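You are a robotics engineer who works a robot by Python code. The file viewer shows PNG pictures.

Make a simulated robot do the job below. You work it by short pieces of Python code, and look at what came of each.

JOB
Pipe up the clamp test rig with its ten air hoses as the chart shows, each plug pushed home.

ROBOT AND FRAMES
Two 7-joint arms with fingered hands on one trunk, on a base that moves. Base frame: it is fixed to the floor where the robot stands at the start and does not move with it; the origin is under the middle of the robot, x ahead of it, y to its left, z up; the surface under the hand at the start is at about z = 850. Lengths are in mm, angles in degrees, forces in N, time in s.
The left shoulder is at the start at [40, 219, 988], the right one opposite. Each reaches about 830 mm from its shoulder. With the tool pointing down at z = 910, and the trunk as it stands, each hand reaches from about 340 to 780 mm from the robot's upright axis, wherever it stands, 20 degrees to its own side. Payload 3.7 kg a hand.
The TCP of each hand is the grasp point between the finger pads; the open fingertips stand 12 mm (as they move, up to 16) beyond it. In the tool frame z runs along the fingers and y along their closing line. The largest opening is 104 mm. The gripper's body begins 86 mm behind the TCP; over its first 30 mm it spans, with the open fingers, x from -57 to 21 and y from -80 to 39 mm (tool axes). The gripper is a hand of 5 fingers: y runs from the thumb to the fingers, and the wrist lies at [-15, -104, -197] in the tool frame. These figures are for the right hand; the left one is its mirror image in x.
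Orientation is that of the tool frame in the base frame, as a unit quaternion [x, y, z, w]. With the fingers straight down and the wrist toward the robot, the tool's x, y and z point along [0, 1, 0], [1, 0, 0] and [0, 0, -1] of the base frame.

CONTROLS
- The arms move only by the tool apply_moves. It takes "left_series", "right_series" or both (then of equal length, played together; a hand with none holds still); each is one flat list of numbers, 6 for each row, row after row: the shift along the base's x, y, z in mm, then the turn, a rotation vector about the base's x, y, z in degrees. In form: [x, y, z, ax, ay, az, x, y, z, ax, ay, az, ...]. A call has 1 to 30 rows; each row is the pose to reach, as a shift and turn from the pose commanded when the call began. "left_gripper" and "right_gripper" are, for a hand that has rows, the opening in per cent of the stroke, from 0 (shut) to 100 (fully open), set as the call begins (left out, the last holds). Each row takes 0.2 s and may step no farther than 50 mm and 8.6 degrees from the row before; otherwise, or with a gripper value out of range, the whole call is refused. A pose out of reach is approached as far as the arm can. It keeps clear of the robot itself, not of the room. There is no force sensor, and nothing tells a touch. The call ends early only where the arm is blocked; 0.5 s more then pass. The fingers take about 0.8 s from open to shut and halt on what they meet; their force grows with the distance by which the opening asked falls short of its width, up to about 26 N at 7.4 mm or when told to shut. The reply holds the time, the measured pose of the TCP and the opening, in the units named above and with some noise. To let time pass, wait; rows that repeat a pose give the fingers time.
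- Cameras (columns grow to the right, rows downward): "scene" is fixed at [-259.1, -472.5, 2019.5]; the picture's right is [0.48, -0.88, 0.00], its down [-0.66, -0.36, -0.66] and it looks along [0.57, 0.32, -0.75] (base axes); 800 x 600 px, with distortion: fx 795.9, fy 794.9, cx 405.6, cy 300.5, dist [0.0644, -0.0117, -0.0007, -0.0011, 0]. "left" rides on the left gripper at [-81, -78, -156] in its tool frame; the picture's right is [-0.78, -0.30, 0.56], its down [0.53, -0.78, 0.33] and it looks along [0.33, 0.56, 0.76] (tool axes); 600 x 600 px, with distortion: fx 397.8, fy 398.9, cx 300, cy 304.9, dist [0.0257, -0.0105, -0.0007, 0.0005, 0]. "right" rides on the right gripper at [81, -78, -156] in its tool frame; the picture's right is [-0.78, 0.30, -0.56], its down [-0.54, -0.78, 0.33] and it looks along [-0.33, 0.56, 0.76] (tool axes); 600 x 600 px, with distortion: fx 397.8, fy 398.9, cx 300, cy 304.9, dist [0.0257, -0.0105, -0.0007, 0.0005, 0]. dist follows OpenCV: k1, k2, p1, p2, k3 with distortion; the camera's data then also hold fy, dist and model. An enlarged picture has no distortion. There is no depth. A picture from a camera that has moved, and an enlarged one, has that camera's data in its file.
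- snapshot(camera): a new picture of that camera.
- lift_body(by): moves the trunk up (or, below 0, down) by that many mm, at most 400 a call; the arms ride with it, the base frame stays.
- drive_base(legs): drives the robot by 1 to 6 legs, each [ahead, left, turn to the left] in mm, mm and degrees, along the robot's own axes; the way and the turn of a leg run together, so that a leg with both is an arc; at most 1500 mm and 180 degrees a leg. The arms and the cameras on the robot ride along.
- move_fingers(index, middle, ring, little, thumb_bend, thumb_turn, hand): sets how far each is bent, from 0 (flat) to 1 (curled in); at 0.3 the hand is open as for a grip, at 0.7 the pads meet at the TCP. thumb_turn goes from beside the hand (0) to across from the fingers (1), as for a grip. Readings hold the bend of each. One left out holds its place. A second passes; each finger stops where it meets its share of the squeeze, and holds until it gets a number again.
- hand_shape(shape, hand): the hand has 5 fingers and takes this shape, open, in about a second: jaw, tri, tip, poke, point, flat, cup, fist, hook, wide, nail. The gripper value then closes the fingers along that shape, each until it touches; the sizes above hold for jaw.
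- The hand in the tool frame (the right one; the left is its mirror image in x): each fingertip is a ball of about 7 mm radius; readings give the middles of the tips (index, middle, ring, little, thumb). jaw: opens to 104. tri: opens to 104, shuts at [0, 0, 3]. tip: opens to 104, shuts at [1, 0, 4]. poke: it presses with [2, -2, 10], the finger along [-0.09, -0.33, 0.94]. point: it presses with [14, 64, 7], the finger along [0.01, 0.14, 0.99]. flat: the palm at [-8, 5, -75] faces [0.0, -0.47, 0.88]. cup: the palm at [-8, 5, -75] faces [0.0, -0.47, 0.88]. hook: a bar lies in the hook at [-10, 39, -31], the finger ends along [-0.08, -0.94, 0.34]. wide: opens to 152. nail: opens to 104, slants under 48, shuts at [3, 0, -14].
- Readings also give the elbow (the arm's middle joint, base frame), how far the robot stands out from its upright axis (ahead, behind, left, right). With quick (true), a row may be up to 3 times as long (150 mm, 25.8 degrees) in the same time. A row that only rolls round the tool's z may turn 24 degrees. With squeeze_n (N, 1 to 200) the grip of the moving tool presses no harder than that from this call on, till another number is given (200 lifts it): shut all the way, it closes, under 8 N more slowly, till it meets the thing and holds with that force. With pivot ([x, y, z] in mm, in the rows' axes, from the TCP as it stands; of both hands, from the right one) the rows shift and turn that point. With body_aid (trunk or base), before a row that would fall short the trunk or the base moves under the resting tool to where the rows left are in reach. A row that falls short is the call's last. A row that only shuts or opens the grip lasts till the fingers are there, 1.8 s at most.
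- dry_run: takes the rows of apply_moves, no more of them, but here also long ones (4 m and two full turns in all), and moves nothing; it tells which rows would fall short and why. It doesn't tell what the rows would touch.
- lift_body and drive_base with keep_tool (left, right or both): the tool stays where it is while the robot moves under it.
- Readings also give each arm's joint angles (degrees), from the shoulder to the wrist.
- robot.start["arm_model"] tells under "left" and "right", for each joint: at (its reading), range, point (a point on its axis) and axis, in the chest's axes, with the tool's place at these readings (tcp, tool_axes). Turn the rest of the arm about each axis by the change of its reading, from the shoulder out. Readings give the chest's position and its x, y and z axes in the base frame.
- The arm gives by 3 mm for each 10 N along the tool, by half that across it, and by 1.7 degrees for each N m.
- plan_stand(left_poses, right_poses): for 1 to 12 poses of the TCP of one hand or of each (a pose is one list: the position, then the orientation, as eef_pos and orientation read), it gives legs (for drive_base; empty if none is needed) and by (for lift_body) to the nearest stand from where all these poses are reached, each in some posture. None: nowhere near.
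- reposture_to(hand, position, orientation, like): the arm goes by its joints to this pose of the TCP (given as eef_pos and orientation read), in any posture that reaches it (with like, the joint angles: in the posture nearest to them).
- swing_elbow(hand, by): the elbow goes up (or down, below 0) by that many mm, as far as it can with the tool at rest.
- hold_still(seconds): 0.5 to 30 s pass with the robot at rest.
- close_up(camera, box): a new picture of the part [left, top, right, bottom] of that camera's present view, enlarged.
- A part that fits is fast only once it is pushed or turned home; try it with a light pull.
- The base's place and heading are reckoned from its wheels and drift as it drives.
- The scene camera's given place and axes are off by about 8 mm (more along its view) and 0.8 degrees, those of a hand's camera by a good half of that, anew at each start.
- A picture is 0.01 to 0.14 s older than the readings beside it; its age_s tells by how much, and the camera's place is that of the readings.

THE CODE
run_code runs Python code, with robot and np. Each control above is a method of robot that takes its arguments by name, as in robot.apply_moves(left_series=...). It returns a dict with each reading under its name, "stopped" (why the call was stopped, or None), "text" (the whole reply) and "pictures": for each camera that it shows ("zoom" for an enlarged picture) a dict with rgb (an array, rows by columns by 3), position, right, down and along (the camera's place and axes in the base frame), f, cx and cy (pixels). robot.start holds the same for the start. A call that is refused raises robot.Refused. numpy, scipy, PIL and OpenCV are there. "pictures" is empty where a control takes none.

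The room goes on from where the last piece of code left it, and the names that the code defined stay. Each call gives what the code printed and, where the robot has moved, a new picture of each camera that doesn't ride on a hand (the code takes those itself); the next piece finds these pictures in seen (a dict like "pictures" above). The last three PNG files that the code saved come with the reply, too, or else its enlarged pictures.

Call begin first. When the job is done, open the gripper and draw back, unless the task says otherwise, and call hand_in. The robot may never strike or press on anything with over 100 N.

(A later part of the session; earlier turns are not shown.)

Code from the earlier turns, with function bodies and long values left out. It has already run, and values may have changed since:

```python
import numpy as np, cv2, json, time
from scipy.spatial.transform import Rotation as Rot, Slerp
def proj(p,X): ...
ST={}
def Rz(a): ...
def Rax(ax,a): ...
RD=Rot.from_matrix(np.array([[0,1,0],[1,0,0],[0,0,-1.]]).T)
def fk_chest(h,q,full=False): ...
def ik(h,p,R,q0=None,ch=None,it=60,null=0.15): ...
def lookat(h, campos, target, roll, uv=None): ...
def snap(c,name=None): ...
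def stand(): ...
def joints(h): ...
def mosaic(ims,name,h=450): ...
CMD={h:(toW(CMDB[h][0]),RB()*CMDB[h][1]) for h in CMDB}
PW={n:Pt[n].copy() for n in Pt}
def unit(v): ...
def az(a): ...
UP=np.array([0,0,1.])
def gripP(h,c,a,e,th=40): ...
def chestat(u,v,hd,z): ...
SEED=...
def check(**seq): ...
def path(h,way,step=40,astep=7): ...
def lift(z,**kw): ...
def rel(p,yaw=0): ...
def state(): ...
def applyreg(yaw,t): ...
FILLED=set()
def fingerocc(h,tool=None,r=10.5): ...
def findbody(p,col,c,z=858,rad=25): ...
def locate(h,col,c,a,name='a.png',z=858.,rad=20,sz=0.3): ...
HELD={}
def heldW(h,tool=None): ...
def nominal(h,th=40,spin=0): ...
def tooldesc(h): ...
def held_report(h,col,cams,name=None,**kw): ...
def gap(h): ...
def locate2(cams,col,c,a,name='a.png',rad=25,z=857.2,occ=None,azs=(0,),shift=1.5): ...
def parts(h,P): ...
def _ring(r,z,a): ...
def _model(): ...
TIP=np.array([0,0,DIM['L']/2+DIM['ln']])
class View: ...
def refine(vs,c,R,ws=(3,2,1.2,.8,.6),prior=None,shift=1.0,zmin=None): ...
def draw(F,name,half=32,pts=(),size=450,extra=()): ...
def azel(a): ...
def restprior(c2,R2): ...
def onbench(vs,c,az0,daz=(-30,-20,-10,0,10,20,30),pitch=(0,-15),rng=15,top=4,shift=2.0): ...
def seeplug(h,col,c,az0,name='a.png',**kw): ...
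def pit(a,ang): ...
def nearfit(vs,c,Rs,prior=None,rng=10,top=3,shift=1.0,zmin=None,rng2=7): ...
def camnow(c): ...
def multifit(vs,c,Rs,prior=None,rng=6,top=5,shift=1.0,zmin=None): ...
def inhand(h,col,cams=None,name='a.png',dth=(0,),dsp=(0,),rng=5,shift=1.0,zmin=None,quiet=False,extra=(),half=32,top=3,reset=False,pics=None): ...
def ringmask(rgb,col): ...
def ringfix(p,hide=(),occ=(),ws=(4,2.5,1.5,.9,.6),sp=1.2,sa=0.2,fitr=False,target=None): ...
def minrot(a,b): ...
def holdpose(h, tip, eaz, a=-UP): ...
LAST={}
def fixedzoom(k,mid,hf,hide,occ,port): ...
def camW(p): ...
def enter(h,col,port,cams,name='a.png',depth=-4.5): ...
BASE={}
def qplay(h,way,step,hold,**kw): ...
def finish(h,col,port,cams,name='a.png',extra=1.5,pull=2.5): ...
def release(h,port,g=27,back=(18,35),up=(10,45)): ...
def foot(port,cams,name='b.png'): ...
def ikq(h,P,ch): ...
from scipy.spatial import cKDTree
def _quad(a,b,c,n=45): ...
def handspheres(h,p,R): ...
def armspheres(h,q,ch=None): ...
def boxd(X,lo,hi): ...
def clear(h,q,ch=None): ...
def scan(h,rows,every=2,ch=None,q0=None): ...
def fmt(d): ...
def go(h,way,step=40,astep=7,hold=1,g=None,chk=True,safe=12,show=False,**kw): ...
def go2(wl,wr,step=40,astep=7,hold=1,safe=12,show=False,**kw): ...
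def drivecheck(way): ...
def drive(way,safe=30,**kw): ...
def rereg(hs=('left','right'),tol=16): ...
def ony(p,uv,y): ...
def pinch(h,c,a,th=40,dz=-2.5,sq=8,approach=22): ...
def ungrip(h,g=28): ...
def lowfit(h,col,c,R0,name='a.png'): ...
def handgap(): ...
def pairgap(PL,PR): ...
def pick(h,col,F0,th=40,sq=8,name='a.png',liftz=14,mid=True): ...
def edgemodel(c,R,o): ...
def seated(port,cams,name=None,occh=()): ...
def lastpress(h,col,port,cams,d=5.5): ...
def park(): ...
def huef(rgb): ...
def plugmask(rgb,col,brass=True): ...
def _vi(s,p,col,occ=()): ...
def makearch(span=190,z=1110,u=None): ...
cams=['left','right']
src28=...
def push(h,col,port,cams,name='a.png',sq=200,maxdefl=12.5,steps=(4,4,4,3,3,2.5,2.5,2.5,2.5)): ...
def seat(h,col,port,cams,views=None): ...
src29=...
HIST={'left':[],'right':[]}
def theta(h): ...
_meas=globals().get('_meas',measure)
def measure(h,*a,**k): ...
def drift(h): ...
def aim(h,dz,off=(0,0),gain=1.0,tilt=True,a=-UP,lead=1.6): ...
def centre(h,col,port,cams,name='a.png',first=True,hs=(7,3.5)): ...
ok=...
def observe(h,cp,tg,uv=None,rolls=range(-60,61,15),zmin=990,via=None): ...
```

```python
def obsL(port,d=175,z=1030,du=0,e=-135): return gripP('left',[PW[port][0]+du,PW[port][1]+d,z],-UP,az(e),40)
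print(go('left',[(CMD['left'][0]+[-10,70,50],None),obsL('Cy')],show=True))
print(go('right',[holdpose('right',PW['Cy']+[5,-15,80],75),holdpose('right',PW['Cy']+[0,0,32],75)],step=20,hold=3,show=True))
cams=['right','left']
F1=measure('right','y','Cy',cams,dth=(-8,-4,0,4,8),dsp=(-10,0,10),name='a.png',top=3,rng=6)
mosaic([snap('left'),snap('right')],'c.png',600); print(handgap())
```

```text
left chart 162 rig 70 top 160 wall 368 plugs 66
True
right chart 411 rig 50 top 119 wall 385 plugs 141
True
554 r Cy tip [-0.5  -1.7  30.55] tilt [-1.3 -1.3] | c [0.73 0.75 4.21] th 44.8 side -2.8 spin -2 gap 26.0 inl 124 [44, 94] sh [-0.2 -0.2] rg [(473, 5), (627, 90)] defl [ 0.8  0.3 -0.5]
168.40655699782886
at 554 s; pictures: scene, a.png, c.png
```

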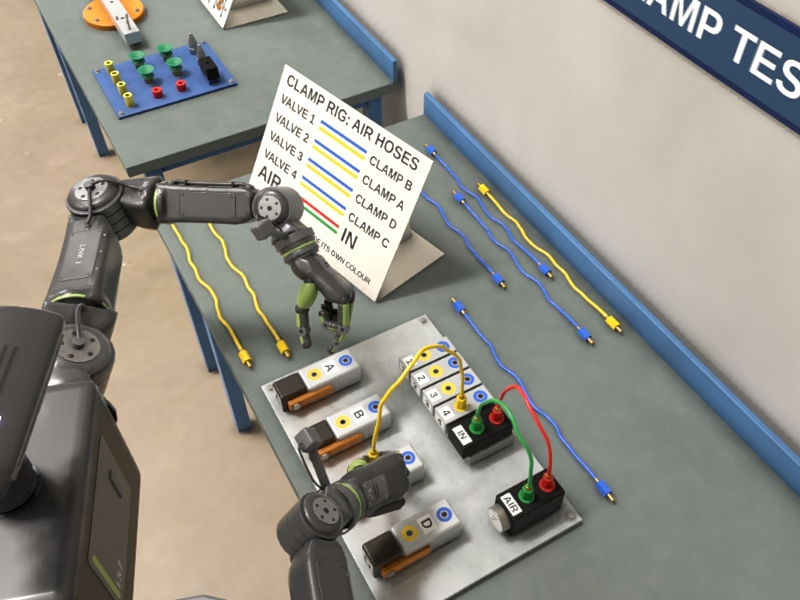

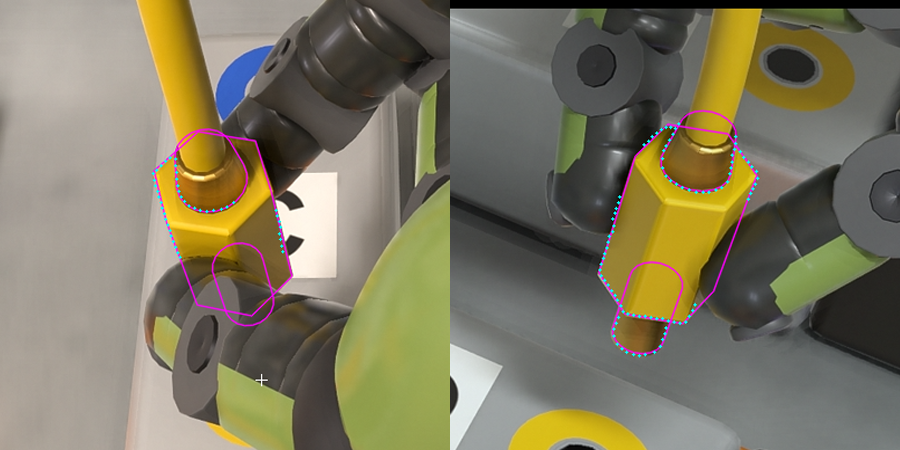

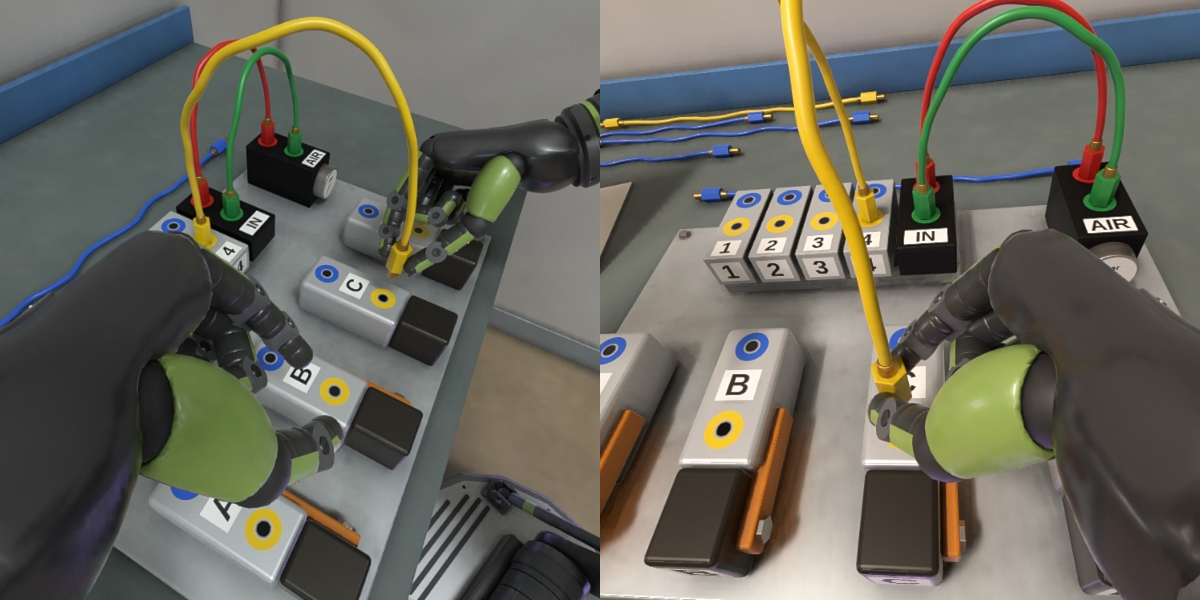

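```python
ok=centre('right','y','Cy',cams,first=False,hs=(14,6,3.2)); print(ok)
if ok: ok=seat('right','y','Cy',cams)
```

```text
556 r Cy tip [-0.7  -0.43 13.76] tilt [-0.2  0.3] | c [0.67 0.63 4.1 ] th 44.5 side -3.1 spin -3 gap 26.0 inl 112 [37, 95] sh [-0.  0.] rg [(479, 0), (423, 73)] defl [ 0.4 -0.2 -0.8]
557 r Cy tip [0.6  0.29 6.99] tilt [0.3 0.5] | c [0.67 0.59 3.97] th 43.9 side -3.1 spin -3 gap 26.0 inl 111 [36, 90] sh [0.1 0. ] rg [(480, 0), (422, 67)] defl [ 0.9 -0.   0.1]
558 r Cy tip [0.11 0.07 3.51] tilt [-0.1  0.9] | c [0.6  0.77 3.95] th 42.7 side -3.2 spin -6 gap 25.8 inl 94 [36, 73] sh [0.1 0. ] rg [(481, 0), (466, 60)] defl [ 0.9 -0.3  0.4]
True
560 r Cy tip [ 0.26  0.08 -2.72] tilt [1.5 2.1] | c [1.23 0.53 3.78] th 41.1 side -2.0 spin -7 gap 24.2 inl 81 [37, 49] sh [0.  0.2] rg [(522, 0), (393, 45)] defl [ 0.7 -0.7  1.7]
entered True
562 r Cy tip [ 0.07  0.21 -6.14] tilt [1.2 3.1] | c [1.1  1.04 3.66] th 40.2 side -2.6 spin -5 gap 23.8 inl 92 [33, 68] sh [0.1 0.2] rg [(529, 1), (421, 25)] defl [ 0.4 -0.9  2.2]
563 r Cy tip [ 0.08  0.05 -6.99] tilt [ 0.8 -0.1] | c [1.43 1.13 2.87] th 43.5 side -2.4 spin -9 gap 23.8 inl 84 [33, 64] sh [ 0.3 -0.1] rg [(540, 1), (385, 18)] defl [ 0.6 -0.9  4.6]
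564 r Cy tip [ 0.08  0.12 -8.15] tilt [0.8 0.5] | c [1.74 1.32 2.75] th 43.2 side -2.7 spin -8 gap 22.7 inl 58 [29, 41] sh [ 0.2 -0.2] rg [(547, 7), (392, 17)] defl [ 0.6 -1.7  7.1]
565 r Cy tip [ -0.09  -0.16 -12.27] tilt [-0.4 -1.1] | c [1.76 1.19 2.77] th 44.8 side -3.4 spin -9 gap 23.8 inl 51 [29, 25] sh [-0.2 -0.1] rg [(499, 7), (386, 11)] defl [ 1.2 -1.9  6. ]
pushed True
565 r Cy tip [ -0.13  -0.14 -12.65] tilt [-0.5 -0.9] | c [1.77 1.11 2.8 ] th 44.7 side -3.6 spin -8 gap 23.8 inl 53 [28, 26] sh [-0.2 -0.1] rg [(532, 7), (354, 11)] defl [ 1.3 -2.   6.6]
567 r Cy tip [  0.59  -0.06 -12.07] tilt [ 3.5 -0.4] | c [-0.28  0.21  3.83] th 42.9 side 0.7 spin -11 gap 23.1 inl 48 [26, 23] sh [-0.1 -0.1] rg [(509, 10), (391, 13)] defl [0.8 0.2 0.5]
   depth pressed -12.65 pulled -12.07
holds True
569 r Cy tip [ -0.25  -0.02 -12.84] tilt [-1.2 -0.2] | c [1.99 0.68 3.44] th 44.2 side -4.3 spin -5 gap 21.9 inl 50 [27, 33] sh [-0.3  0.1] rg [(547, 5), (387, 12)] defl [ 1.1 -1.9  4.4]
at 570 s; pictures: scene, a.png, b.png
```

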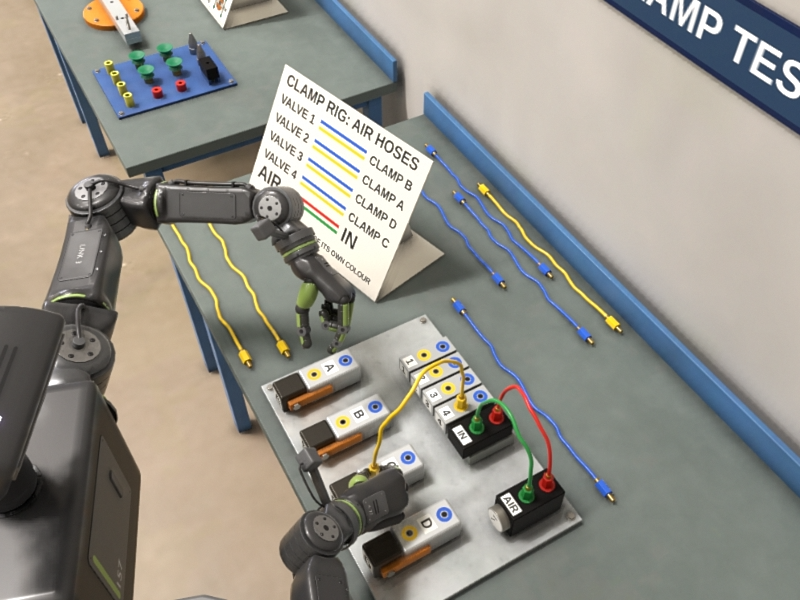

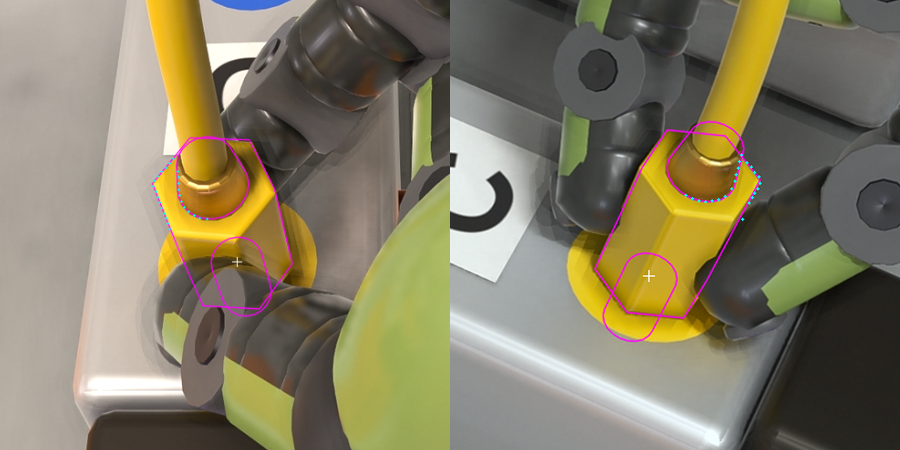

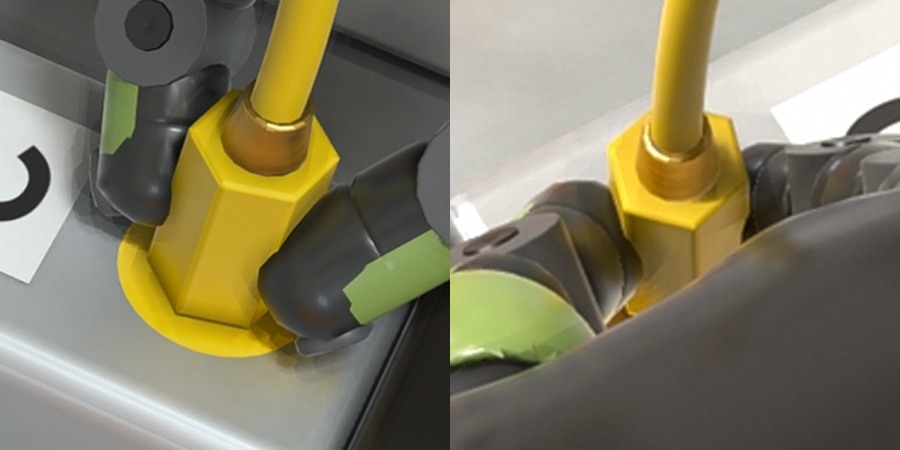

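```python
release('right','Cy',g=26,back=(18,45),up=(10,50))
seated('Cy',['left','right','scene'],'b.png',occh=['left','right']); seated('4y',['right','scene'],occh=['left','right'])
pa=snap('left'); pb=snap('scene'); mosaic([pa,snap('right')],'c.png',600)
def park(z=1250):
    l,r=CMD['left'][0],CMD['right'][0]
    return go2([(l*[1,1,0]+[0,20,max(1170,l[2])],None),rel([380,200,z],-25)],[(r*[1,1,0]+[0,-50,max(1000,r[2])],None),(r*[1,1,0]+[0,-60,max(1170,r[2])],None),rel([420,-200,z-20],35)][1:],show=True)
go('right',[(CMD['right'][0]+[0,-60,40],None)],hold=0)
lift(1190); print(park())
for st in [(108,260,10,1190),(108,300,15,1190),(108,300,25,1190),(108,300,25,1230)]:
    ch=chestat(*st); print(st)
    for nm,h,P in [('b2','right',gripP('right',[708,307,857],az(-90),-UP,105)),('b4','right',gripP('right',[803,286,857],az(-90),-UP,105)),('b4e','right',gripP('right',[790,0,857],az(-90),-UP,105)),('b2e','right',gripP('right',[690,-130,857],az(-90),-UP,105)),('lp','left',(np.array([st[0],st[1],0])+Rz(st[2]).apply([380,200,1250]),Rz(st[2]-25)*RD))]:
        q,e,m=ik(h,*P,q0=SEED[h][0],ch=ch); print('  ',nm,ikq(h,P,ch),fmt(clear(h,q,ch)))
```

```text
Cy gap under body -0.29 mm tilt [-1. -0.] score 0.81 ['left', 'right', 'scene']
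4y gap under body 0.21 mm tilt [-0.2  0.2] score 0.77 ['right', 'scene']
left chart 271 rig 198 top 270 wall 523 plugs 232
right chart 557 rig 179 top 248 wall 315 plugs 184
True
(108, 260, 10, 1190)
   b2 [  78   26 -100   85 -137   54  -87] e0 m27 el[ 493  -19 1129] chart 48 rig 104 top 50 wall 142 plugs 116
   b4 [  79   19 -100   57 -120   42 -109] e0 m42 el[ 500   20 1131] chart 103 rig 19 top 50 wall 47 plugs 116
   b4e [  71   55  -87   68 -100   35 -149] e0 m23 el[ 419 -159 1128] chart 363 rig 32 top 50 wall 60 plugs 103
   b2e [  52   78  -71   81  -87   32 -167] e0 m5 el[ 312 -238 1144] chart 472 rig 97 top 50 wall 160 plugs 85
   lp [123  60 -74 116 104 -91  37] e0 m24 el[ 210  769 1291] chart 178 rig 325 top 295 wall 400 plugs 495
(108, 300, 15, 1190)
   b2 [  74   40  -94   94 -141   56  -88] e0 m23 el[ 493  -21 1120] chart 48 rig 104 top 50 wall 142 plugs 107
   b4 [  78   34  -96   69 -125   43 -107] e0 m39 el[ 507   13 1130] chart 103 rig 19 top 50 wall 47 plugs 116
   b4e [  64   65  -79   69  -94   35 -157] e0 m15 el[ 412 -135 1129] chart 363 rig 32 top 50 wall 60 plugs 104
   b2e [ -20   92  -11   80  -74   23 -172] e59 m0 el[ 310 -201 1192] chart 446 rig 91 top 50 wall 174 plugs 84
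   lp [123  60 -74 116 104 -91  37] e0 m24 el[ 165  816 1291] chart 182 rig 355 top 299 wall 425 plugs 534
(108, 300, 25, 1190)
   b2 [  68   55  -88  104 -144   59  -85] e0 m20 el[ 512  -29 1117] chart 48 rig 104 top 50 wall 142 plugs 106
   b4 [  73   51  -90   81 -131   46 -102] e0 m33 el[ 526   -4 1127] chart 103 rig 19 top 50 wall 47 plugs 113
   b4e [  54   82  -76   77  -91   29 -155] e0 m17 el[ 423 -138 1157] chart 363 rig 32 top 50 wall 60 plugs 116
   b2e [ 131  111 -143   85  -92   38 -172] e38 m0 el[ 309 -180 1113] chart 412 rig 83 top 37 wall 155 plugs 68
   lp [123  60 -74 116 104 -91  37] e0 m24 el[  75  818 1291] chart 212 rig 365 top 310 wall 482 plugs 542
(108, 300, 25, 1230)
   b2 [  62   53  -88  100 -149   55  -83] e0 m15 el[ 509  -23 1136] chart 48 rig 104 top 50 wall 142 plugs 123
   b4 [  68   49  -91   77 -134   42 -100] e0 m30 el[ 525    5 1148] chart 103 rig 19 top 50 wall 47 plugs 134
   b4e [  49   78  -75   72  -89   24 -158] e0 m14 el[ 431 -129 1179] chart 363 rig 32 top 50 wall 60 plugs 127
   b2e [ 132  112 -147   83  -96   34 -172] e21 m0 el[ 304 -179 1144] chart 430 rig 92 top 50 wall 161 plugs 76
   lp [117  63 -73 122 100 -88  39] e0 m22 el[  67  825 1308] chart 212 rig 394 top 348 wall 482 plugs 561
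at 580 s; pictures: scene, b.png, c.png
```

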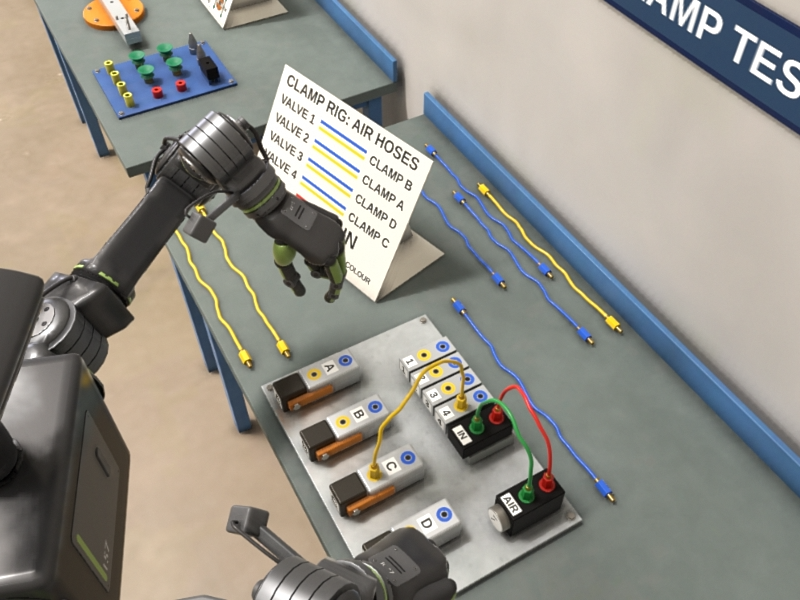

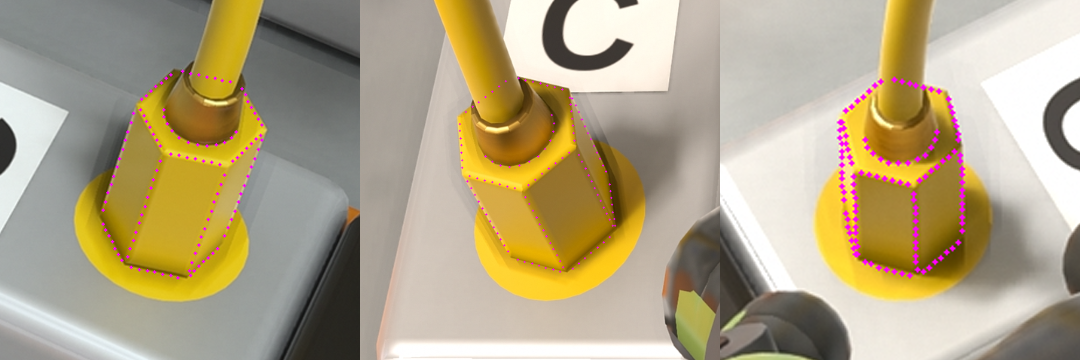

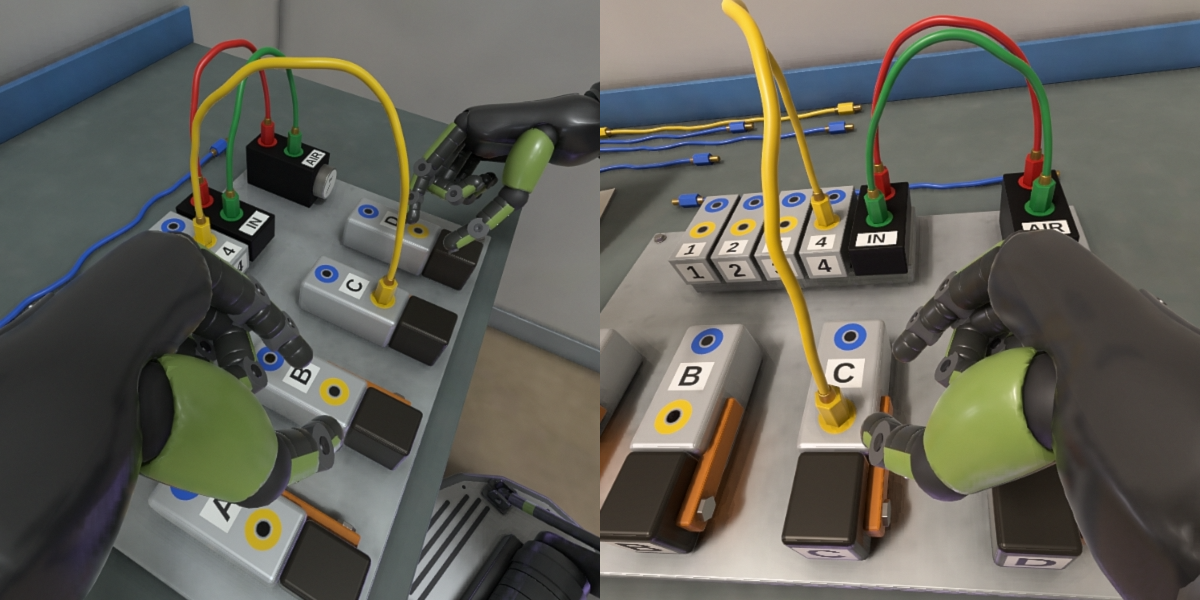

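```python
import inspect
print(state())
print(stand())
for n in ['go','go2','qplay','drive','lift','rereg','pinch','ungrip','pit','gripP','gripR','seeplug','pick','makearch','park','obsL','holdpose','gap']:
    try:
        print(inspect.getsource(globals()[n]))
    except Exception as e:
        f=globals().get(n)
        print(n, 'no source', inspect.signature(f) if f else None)
```

```text
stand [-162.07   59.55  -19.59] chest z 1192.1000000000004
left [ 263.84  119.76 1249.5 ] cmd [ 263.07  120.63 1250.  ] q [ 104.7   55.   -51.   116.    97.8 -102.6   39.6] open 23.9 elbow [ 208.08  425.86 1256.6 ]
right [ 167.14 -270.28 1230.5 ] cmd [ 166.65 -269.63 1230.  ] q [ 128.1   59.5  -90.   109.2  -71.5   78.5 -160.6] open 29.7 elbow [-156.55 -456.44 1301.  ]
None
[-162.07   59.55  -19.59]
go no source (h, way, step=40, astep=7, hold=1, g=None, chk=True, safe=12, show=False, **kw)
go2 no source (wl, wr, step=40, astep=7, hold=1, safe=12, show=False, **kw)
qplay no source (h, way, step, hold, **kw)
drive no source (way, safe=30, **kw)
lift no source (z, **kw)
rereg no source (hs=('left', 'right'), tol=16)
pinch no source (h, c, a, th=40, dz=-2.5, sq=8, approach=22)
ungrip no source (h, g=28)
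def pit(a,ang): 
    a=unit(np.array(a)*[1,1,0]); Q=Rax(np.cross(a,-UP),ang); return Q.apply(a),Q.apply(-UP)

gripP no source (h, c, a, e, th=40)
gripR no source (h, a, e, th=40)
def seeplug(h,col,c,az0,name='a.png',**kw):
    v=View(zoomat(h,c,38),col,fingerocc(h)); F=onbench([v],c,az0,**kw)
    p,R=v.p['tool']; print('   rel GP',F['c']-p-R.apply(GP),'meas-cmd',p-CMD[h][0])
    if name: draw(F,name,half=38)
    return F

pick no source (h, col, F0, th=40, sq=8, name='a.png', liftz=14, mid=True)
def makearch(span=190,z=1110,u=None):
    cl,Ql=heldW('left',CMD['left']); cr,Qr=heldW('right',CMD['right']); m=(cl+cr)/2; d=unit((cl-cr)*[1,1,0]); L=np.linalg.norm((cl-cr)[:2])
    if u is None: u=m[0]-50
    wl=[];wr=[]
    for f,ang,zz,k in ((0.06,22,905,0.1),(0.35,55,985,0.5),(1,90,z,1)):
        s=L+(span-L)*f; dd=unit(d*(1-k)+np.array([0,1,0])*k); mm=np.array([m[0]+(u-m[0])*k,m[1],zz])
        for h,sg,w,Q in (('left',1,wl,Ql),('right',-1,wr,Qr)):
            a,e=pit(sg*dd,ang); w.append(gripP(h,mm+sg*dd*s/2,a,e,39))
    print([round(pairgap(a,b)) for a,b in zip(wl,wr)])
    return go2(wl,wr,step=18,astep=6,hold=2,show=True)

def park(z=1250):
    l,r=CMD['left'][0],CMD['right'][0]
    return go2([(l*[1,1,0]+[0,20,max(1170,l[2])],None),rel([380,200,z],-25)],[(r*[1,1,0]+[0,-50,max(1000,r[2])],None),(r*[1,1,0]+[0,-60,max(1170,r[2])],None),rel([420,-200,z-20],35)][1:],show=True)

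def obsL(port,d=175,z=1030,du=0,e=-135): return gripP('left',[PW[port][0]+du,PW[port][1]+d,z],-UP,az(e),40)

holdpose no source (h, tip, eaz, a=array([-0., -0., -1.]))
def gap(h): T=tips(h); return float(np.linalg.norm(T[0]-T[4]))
at 580 s; pictures: none, as the robot has not moved
```

```python
r=robot.snapshot(camera='scene')
from PIL import Image
p=r['pictures']['scene']
Image.fromarray(p['rgb']).resize((1600,1200),Image.LANCZOS).save('/tmp/scene.png')
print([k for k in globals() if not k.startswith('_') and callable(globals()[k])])
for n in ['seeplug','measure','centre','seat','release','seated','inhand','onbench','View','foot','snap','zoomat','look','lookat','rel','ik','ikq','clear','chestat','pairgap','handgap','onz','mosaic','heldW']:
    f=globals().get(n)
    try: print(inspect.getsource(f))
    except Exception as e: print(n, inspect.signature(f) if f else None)
```

```text
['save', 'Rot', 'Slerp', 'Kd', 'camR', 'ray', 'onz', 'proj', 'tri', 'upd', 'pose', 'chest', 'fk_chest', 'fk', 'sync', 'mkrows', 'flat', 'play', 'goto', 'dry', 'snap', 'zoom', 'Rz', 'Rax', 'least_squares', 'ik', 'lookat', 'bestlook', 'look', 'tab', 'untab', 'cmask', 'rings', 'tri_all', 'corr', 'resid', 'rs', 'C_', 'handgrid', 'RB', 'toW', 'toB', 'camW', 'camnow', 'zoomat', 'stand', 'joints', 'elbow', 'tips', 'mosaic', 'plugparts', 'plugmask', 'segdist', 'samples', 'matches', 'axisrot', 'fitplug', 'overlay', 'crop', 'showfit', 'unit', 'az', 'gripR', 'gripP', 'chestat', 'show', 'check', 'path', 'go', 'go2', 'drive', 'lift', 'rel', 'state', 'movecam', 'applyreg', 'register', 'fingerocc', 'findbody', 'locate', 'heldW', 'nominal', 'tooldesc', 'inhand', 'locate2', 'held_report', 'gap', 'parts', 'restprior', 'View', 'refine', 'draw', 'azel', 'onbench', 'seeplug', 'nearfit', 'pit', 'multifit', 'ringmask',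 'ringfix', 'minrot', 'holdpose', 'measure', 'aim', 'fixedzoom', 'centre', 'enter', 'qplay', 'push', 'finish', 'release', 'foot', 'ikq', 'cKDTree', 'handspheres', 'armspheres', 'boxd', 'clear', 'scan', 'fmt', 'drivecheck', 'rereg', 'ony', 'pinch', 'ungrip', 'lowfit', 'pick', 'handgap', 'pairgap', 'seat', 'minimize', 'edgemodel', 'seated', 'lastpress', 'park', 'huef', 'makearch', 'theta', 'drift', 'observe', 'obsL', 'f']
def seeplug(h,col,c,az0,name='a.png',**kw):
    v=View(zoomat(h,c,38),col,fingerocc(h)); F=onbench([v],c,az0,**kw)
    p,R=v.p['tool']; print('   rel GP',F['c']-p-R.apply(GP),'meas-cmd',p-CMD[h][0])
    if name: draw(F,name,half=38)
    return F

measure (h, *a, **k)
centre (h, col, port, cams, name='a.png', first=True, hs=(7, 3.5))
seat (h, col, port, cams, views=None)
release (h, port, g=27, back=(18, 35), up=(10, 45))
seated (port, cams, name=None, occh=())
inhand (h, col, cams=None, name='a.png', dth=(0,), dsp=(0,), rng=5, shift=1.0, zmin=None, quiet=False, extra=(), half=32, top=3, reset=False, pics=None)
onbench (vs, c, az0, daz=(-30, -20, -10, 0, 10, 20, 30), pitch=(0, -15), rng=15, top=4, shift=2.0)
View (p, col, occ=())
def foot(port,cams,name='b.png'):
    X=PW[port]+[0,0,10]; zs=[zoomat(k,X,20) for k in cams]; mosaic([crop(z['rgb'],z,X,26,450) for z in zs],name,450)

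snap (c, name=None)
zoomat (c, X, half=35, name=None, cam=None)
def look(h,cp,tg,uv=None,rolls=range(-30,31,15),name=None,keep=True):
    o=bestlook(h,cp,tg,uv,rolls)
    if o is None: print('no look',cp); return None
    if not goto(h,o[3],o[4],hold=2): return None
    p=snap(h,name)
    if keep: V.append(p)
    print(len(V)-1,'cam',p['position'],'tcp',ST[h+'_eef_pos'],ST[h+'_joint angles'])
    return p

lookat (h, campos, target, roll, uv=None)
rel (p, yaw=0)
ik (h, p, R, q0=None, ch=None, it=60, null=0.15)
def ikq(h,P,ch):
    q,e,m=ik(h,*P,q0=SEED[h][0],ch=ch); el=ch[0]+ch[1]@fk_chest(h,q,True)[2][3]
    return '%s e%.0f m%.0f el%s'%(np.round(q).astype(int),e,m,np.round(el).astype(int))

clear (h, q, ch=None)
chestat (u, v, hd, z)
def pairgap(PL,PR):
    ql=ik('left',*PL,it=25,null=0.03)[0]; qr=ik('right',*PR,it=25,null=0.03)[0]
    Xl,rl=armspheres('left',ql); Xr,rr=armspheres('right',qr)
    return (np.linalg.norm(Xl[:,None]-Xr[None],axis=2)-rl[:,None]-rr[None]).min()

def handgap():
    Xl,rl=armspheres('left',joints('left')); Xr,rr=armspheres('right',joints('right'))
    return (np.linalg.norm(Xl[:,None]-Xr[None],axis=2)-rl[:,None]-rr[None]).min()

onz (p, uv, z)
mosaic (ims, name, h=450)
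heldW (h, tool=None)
at 580 s; pictures: scene.png
```

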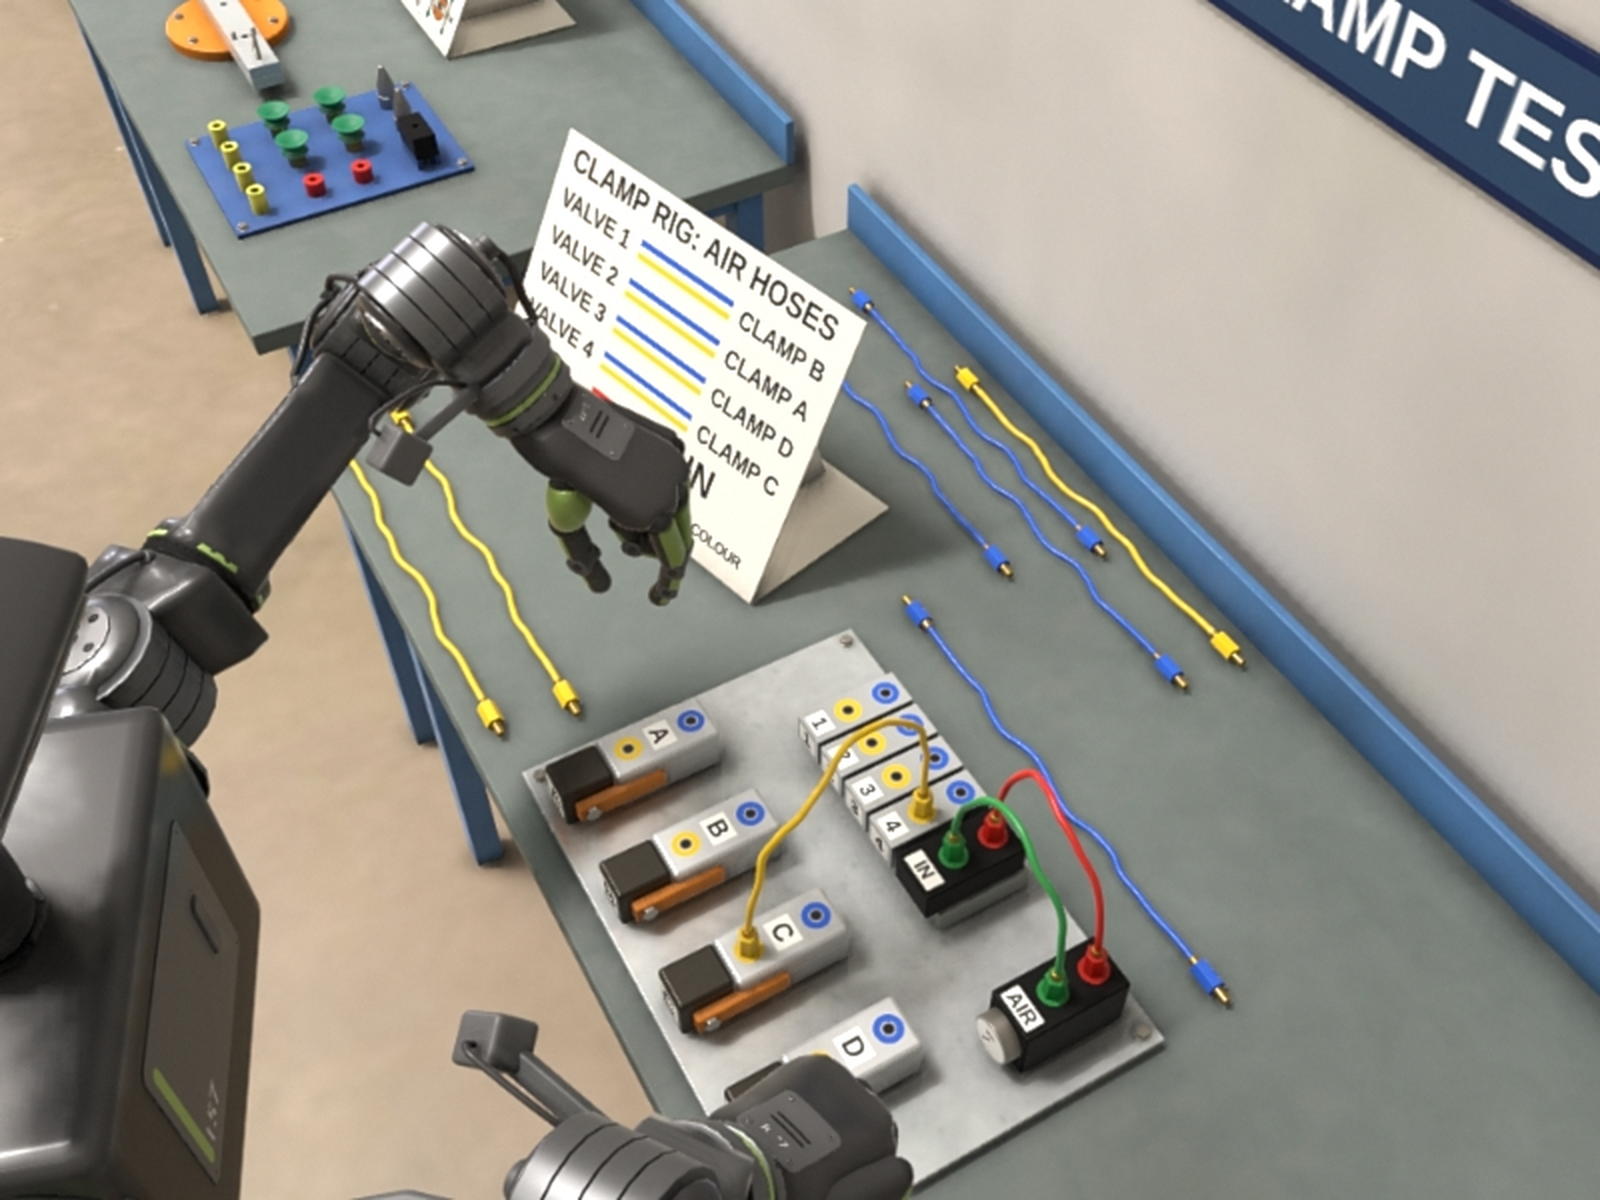

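```python
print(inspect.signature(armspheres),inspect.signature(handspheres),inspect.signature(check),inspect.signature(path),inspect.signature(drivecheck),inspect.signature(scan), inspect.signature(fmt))
print(FILLED)
import dis
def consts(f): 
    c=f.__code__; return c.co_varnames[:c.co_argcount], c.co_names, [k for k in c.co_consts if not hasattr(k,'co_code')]
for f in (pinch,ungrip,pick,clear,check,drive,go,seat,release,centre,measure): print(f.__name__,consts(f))
```

```text
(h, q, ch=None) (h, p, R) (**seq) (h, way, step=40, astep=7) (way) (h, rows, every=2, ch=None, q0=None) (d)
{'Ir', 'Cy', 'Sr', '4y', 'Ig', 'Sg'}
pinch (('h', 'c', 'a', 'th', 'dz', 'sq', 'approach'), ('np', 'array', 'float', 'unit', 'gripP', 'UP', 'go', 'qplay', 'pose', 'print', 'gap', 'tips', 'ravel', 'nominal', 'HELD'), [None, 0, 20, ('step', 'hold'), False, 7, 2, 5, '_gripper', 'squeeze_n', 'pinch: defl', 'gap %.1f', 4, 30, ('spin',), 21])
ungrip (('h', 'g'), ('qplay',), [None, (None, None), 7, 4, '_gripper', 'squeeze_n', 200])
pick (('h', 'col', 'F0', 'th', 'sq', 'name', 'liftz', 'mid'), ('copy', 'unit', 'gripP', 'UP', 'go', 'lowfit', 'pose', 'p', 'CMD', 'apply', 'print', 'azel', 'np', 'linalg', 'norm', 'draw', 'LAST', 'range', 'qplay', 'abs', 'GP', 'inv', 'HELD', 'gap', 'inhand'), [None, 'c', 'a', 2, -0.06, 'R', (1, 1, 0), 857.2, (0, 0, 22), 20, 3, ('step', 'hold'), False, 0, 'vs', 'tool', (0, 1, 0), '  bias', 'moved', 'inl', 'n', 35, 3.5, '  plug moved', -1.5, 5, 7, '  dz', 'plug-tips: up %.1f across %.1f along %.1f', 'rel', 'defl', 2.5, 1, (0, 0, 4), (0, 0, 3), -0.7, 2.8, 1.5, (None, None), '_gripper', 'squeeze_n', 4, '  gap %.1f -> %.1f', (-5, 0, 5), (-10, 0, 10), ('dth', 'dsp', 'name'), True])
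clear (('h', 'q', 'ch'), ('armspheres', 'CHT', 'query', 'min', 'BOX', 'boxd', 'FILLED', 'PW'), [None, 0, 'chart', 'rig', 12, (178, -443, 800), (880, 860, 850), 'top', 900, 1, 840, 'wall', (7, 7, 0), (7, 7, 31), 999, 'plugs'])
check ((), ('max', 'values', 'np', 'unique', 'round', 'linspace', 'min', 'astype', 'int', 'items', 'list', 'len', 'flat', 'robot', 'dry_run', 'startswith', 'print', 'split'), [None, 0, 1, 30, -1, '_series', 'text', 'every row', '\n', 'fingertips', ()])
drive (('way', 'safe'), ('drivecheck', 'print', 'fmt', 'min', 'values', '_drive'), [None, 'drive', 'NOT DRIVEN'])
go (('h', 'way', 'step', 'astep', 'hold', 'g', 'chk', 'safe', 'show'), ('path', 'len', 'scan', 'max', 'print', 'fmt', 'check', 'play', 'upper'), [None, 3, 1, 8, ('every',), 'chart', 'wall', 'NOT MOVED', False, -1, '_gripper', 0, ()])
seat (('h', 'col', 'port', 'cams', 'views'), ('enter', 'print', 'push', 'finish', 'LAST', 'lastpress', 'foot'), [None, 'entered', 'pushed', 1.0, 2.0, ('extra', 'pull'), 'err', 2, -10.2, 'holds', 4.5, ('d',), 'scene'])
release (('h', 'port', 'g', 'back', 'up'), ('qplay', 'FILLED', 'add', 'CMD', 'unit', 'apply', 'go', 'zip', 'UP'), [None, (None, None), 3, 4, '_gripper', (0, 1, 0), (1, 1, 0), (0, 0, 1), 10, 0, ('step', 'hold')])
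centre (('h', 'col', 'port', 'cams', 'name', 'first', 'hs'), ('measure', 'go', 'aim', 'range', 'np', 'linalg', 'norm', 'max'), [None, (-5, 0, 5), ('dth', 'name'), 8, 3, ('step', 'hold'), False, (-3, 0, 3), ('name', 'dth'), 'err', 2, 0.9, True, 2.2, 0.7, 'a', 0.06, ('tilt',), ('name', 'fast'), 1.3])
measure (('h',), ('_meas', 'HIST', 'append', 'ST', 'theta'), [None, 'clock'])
at 580 s; pictures: none, as the robot has not moved
```

```python
PAIRS=[('Ir','Sr',270),('Ig','Sg',270),('4y','Cy',410),('4b','Cb',410),('3y','Dy',410),('3b','Db',410),('2y','Ay',410),('2b','Ab',410),('1y','By',410),('1b','Bb',410)]
def archof(p,q,L):
    A=PW[p]+[0,0,30];B=PW[q]+[0,0,30]; s=np.linalg.norm((A-B)[:2]); r=s/2; leg=(L-np.pi*r)/2; z0=(A[2]+B[2])/2; m=(A+B)/2; d=unit((B-A)*[1,1,0])
    rz=r if leg>=0 else r+leg*1.2; leg=max(leg,0); P=[]
    for E in (A,B): P+= [np.array([E[0],E[1],z]) for z in np.linspace(E[2],z0+leg,6)]
    P+=[np.array([m[0],m[1],z0+leg])+d*r*np.cos(t)+UP*rz*np.sin(t) for t in np.linspace(0,np.pi,30)]
    return np.array(P)
def archpts(): return np.vstack([archof(*x) for x in PAIRS if x[0] in FILLED and x[1] in FILLED])
_clear0=clear
def clear(h,q,ch=None):
    d=_clear0(h,q,ch); X,r=armspheres(h,q,ch); d['arch']=float((cKDTree(archpts()).query(X)[0]-r).min()-3); return d
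print(clear('left',joints('left')),clear('right',joints('right')))
sc=snap('scene'); im=sc['rgb'].copy()
import cv2
for X in archpts():
    uv=proj(sc,X); cv2.circle(im,(int(uv[0]),int(uv[1])),1,(255,0,255),-1)
Image.fromarray(im[300:600,300:650]).resize((1050,900)).save('/tmp/a.png')
aR=np.array([0,-1.,0])
for st,z in (((108,260,10),1190),((108,260,10),1230),((108,200,10),1230),((108,160,0),1230)):
    ch=chestat(*st,z); print(st,z)
    for c in ([708,307,857],[803,286,857],[700,100,865],[690,-100,865],[690,-190,865],[800,0,865]):
        P=gripP('right',np.array(c,float),aR,-UP,105); q,e,m=ik('right',*P,q0=SEED['right'][0],ch=ch)
        print('  ',c,ikq('right',P,ch),fmt(clear('right',q,ch)))
```

```text
{'chart': np.float64(345.6549117405902), 'rig': np.float64(305.23929468547095), 'top': np.float64(334.0096325688074), 'wall': np.float64(574.8836921660543), 'plugs': np.float64(318.22942293488796), 'arch': 182.99822319572155} {'chart': np.float64(786.2449707987246), 'rig': np.float64(356.6126807415467), 'top': np.float64(425.92963985872734), 'wall': np.float64(315.3416494770004), 'plugs': np.float64(411.91962678938063), 'arch': 351.00697303097746}
(108, 260, 10) 1190
   [708, 307, 857] [  78   26 -100   85 -137   54  -87] e0 m27 el[ 493  -19 1129] chart 48 rig 104 top 50 wall 142 plugs 116 arch 15
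   [803, 286, 857] [  79   19 -100   57 -120   42 -109] e0 m42 el[ 500   20 1131] chart 103 rig 19 top 50 wall 47 plugs 116 arch 7
   [700, 100, 865] [  67   59  -85   99 -132   46 -110] e0 m32 el[ 401 -176 1122] chart 246 rig 101 top 58 wall 150 plugs 83 arch -5
   [690, -100, 865] [  58   78  -77   87  -95   32 -156] e0 m16 el[ 317 -237 1150] chart 443 rig 98 top 58 wall 160 plugs 80 arch 46
   [690, -190, 865] [  30   78  -42   77  -90   38 -172] e18 m0 el[ 295 -242 1129] chart 487 rig 111 top 59 wall 163 plugs 112 arch 80
   [800, 0, 865] [  72   53  -86   65  -98   36 -152] e0 m20 el[ 425 -153 1128] chart 365 rig 23 top 58 wall 50 plugs 108 arch 29
(108, 260, 10) 1230
   [708, 307, 857] [  74   25 -101   81 -142   51  -85] e0 m22 el[ 490  -11 1146] chart 48 rig 104 top 50 wall 142 plugs 128 arch 34
   [803, 286, 857] [  75   17 -101   52 -121   37 -110] e0 m40 el[ 496   33 1149] chart 103 rig 19 top 50 wall 47 plugs 136 arch 29
   [700, 100, 865] [  62   57  -84   95 -136   42 -109] e0 m28 el[ 401 -168 1142] chart 246 rig 101 top 58 wall 150 plugs 83 arch 4
   [690, -100, 865] [  55   75  -80   83  -95   26 -158] e0 m14 el[ 326 -230 1176] chart 443 rig 98 top 58 wall 160 plugs 80 arch 47
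   [690, -190, 865] [  37   78  -59   74  -86   29 -172] e29 m0 el[ 301 -240 1171] chart 505 rig 108 top 59 wall 170 plugs 110 arch 77
   [800, 0, 865] [  68   51  -86   60  -97   32 -154] e0 m18 el[ 428 -142 1150] chart 365 rig 23 top 58 wall 50 plugs 121 arch 38
(108, 200, 10) 1230
   [708, 307, 857] [  77   14 -105   72 -138   50  -82] e0 m26 el[ 498  -12 1154] chart 48 rig 104 top 50 wall 142 plugs 134 arch 48
   [803, 286, 857] [  75    5 -102   40 -118   38 -111] e0 m28 el[ 493   35 1145] chart 103 rig 19 top 50 wall 47 plugs 132 arch 25
   [700, 100, 865] [  64   49  -87   94 -141   48 -101] e0 m23 el[ 429 -194 1135] chart 246 rig 101 top 58 wall 150 plugs 83 arch 4
   [690, -100, 865] [  61   72  -85   90 -114   28 -135] e0 m37 el[ 343 -281 1174] chart 443 rig 98 top 58 wall 160 plugs 80 arch 47
   [690, -190, 865] [  47   75  -69   78  -87   29 -170] e0 m2 el[ 317 -293 1169] chart 532 rig 117 top 58 wall 160 plugs 115 arch 86
   [800, 0, 865] [  72   46  -93   64 -107   32 -138] e0 m34 el[ 445 -182 1157] chart 365 rig 23 top 58 wall 50 plugs 125 arch 54
(108, 160, 0) 1230
   [708, 307, 857] [  75   -9 -106   49 -129   45  -94] e0 m14 el[ 451   10 1146] chart 48 rig 104 top 50 wall 142 plugs 124 arch 11
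   [803, 286, 857] [  69  -23 -108    2  -91   34 -140] e63 m0 el[ 416   82 1123] chart 116 rig 49 top 25 wall 77 plugs 111 arch -20
   [700, 100, 865] [  73   28  -97   82 -137   46 -100] e0 m27 el[ 428 -191 1142] chart 246 rig 101 top 58 wall 150 plugs 83 arch 7
   [690, -100, 865] [  69   53  -92   84 -118   33 -130] e0 m42 el[ 345 -301 1157] chart 443 rig 98 top 58 wall 160 plugs 80 arch 47
   [690, -190, 865] [  65   59  -85   75  -97   31 -159] e0 m13 el[ 317 -320 1156] chart 532 rig 117 top 58 wall 160 plugs 115 arch 86
   [800, 0, 865] [  74   24  -95   49 -102   33 -143] e0 m29 el[ 438 -172 1148] chart 365 rig 23 top 58 wall 50 plugs 120 arch 46
at 580 s; pictures: a.png
```

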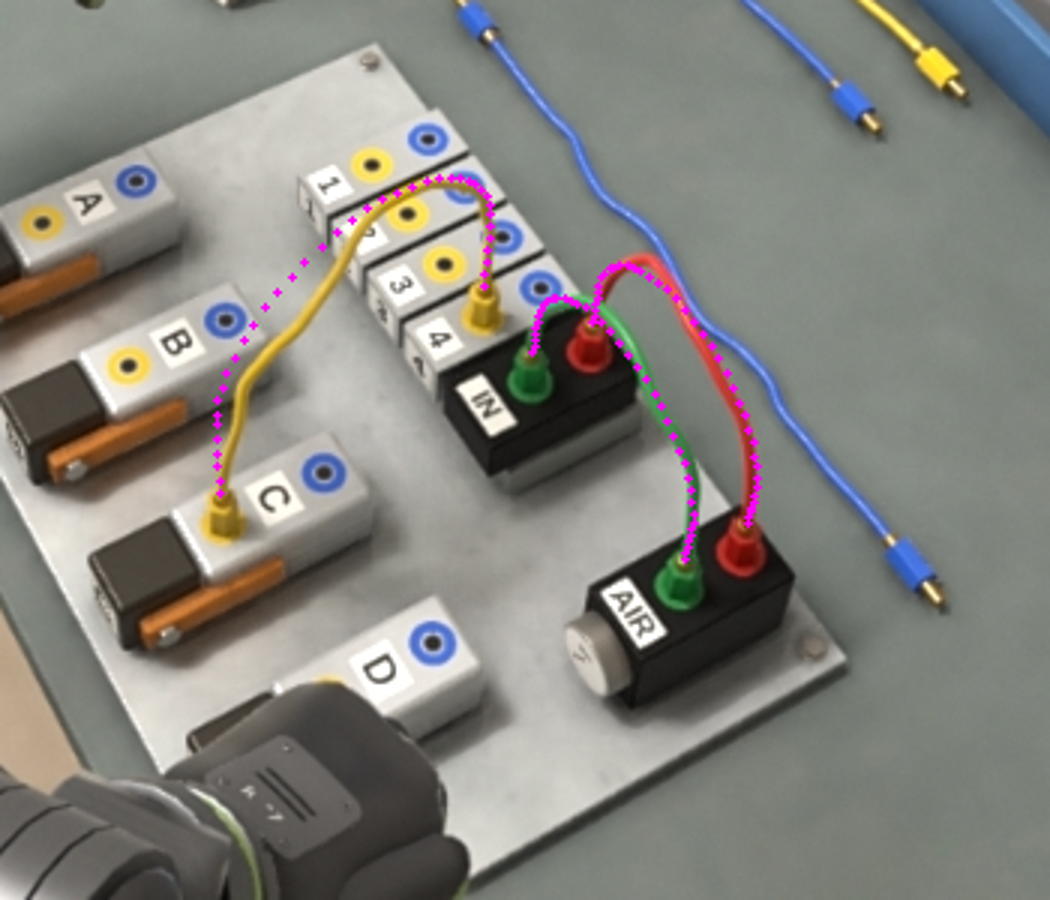

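```python
F0=set(FILLED); FILLED.update(['4b','Cb','3y','Dy','3b','Db','2y','Ay','2b','Ab','1y','By'])
aL=np.array([0,1.,0])
def tst(h,P,st,z):
    ch=chestat(*st,z); q,e,m=ik(h,*P,q0=SEED[h][0],ch=ch); el=ch[0]+ch[1]@fk_chest(h,q,True)[2][3]
    return '%s e%.0f m%.0f el%s %s'%(np.round(q).astype(int),e,m,np.round(el).astype(int),fmt(clear(h,q,ch)))
for z in (1190,1240):
  for c,st in (([740,20,857],(108,175,0)),([700,-190,857],(108,-35,0)),([700,-190,857],(108,-100,10)),([700,-190,857],(108,-150,20)),([700,-350,857],(108,-200,0))):
    print('R',z,c,st,tst('right',gripP('right',np.array(c,float),aR,-UP,39),st,z))
  for c,st in (([742,64,857],(107,-55,0)),([700,64,857],(107,-55,0)),([700,200,857],(107,55,0)),([700,200,857],(107,120,0)),([700,250,857],(107,120,0))):
    print('L',z,c,st,tst('left',gripP('left',np.array(c,float),aL,-UP,39),st,z))
FILLED.clear(); FILLED.update(F0)
```

```text
R 1190 [740, 20, 857] (108, 175, 0) [  83   -1 -124   54 -135   81 -123] e0 m22 el[ 466  -23 1141] chart 189 rig 81 top 25 wall 110 plugs 72 arch -2
R 1190 [700, -190, 857] (108, -35, 0) [  86    3 -126   68 -134   87 -115] e0 m21 el[ 468 -252 1158] chart 376 rig 55 top 25 wall 150 plugs 53 arch 7
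R 1190 [700, -190, 857] (108, -100, 10) [  87    6 -126   70 -129   93 -110] e0 m21 el[ 504 -268 1160] chart 376 rig 55 top 25 wall 150 plugs 53 arch 18
R 1190 [700, -190, 857] (108, -150, 20) [  87   11 -126   73 -125   97 -105] e0 m18 el[ 534 -275 1164] chart 376 rig 55 top 25 wall 150 plugs 53 arch 27
R 1190 [700, -350, 857] (108, -200, 0) [  86    2 -125   67 -134   87 -115] e0 m22 el[ 468 -413 1156] chart 532 rig 64 top 25 wall 150 plugs 64 arch 62
L 1190 [742, 64, 857] (107, -55, 0) [ 69  -4 -93  45  17 -88  43] e0 m19 el[ 445  123 1078] chart 239 rig 73 top 25 wall 108 plugs 49 arch -40
L 1190 [700, 64, 857] (107, -55, 0) [  71    2 -100   62   23  -97   51] e0 m18 el[ 451  156 1087] chart 211 rig 53 top 25 wall 150 plugs 43 arch -55
L 1190 [700, 200, 857] (107, 55, 0) [  72    7 -100   66   22  -96   51] e0 m19 el[ 452  291 1089] chart 108 rig 51 top 25 wall 150 plugs 42 arch -11
L 1190 [700, 200, 857] (107, 120, 0) [ 70  -5 -98  53  21 -96  49] e0 m18 el[ 446  290 1081] chart 109 rig 51 top 25 wall 150 plugs 39 arch -14
L 1190 [700, 250, 857] (107, 120, 0) [  72    4 -100   64   23  -97   51] e0 m18 el[ 452  342 1088] chart 81 rig 51 top 25 wall 150 plugs 42 arch 12
R 1240 [740, 20, 857] (108, 175, 0) [  75   -4 -124   43 -138   77 -123] e0 m19 el[ 454   -4 1150] chart 189 rig 81 top 25 wall 110 plugs 73 arch -8
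R 1240 [700, -190, 857] (108, -35, 0) [  79    0 -126   60 -138   84 -115] e0 m21 el[ 461 -239 1167] chart 376 rig 55 top 25 wall 150 plugs 53 arch 6
R 1240 [700, -190, 857] (108, -100, 10) [  79    3 -126   62 -134   90 -110] e0 m21 el[ 495 -257 1169] chart 376 rig 55 top 25 wall 150 plugs 53 arch 16
R 1240 [700, -190, 857] (108, -150, 20) [  80    9 -126   65 -130   94 -105] e0 m21 el[ 526 -266 1173] chart 376 rig 55 top 25 wall 150 plugs 53 arch 25
R 1240 [700, -350, 857] (108, -200, 0) [  78   -1 -126   59 -138   84 -115] e0 m21 el[ 461 -400 1166] chart 532 rig 64 top 25 wall 150 plugs 64 arch 62
L 1240 [742, 64, 857] (107, -55, 0) [ 63  -9 -89  31  10 -80  43] e0 m14 el[ 427   93 1100] chart 279 rig 78 top 25 wall 108 plugs 56 arch -38
L 1240 [700, 64, 857] (107, -55, 0) [ 63  -1 -95  53  13 -92  49] e0 m22 el[ 434  140 1097] chart 235 rig 53 top 25 wall 150 plugs 44 arch -37
L 1240 [700, 200, 857] (107, 55, 0) [ 64   4 -95  58  14 -92  50] e0 m23 el[ 435  276 1098] chart 132 rig 51 top 25 wall 150 plugs 42 arch -18
L 1240 [700, 200, 857] (107, 120, 0) [ 62  -9 -93  43  11 -90  48] e0 m14 el[ 425  270 1095] chart 141 rig 51 top 25 wall 150 plugs 40 arch -23
L 1240 [700, 250, 857] (107, 120, 0) [ 63   1 -95  55  13 -92  49] e0 m23 el[ 435  326 1097] chart 105 rig 51 top 25 wall 150 plugs 42 arch 6
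at 580 s; pictures: none, as the robot has not moved
```

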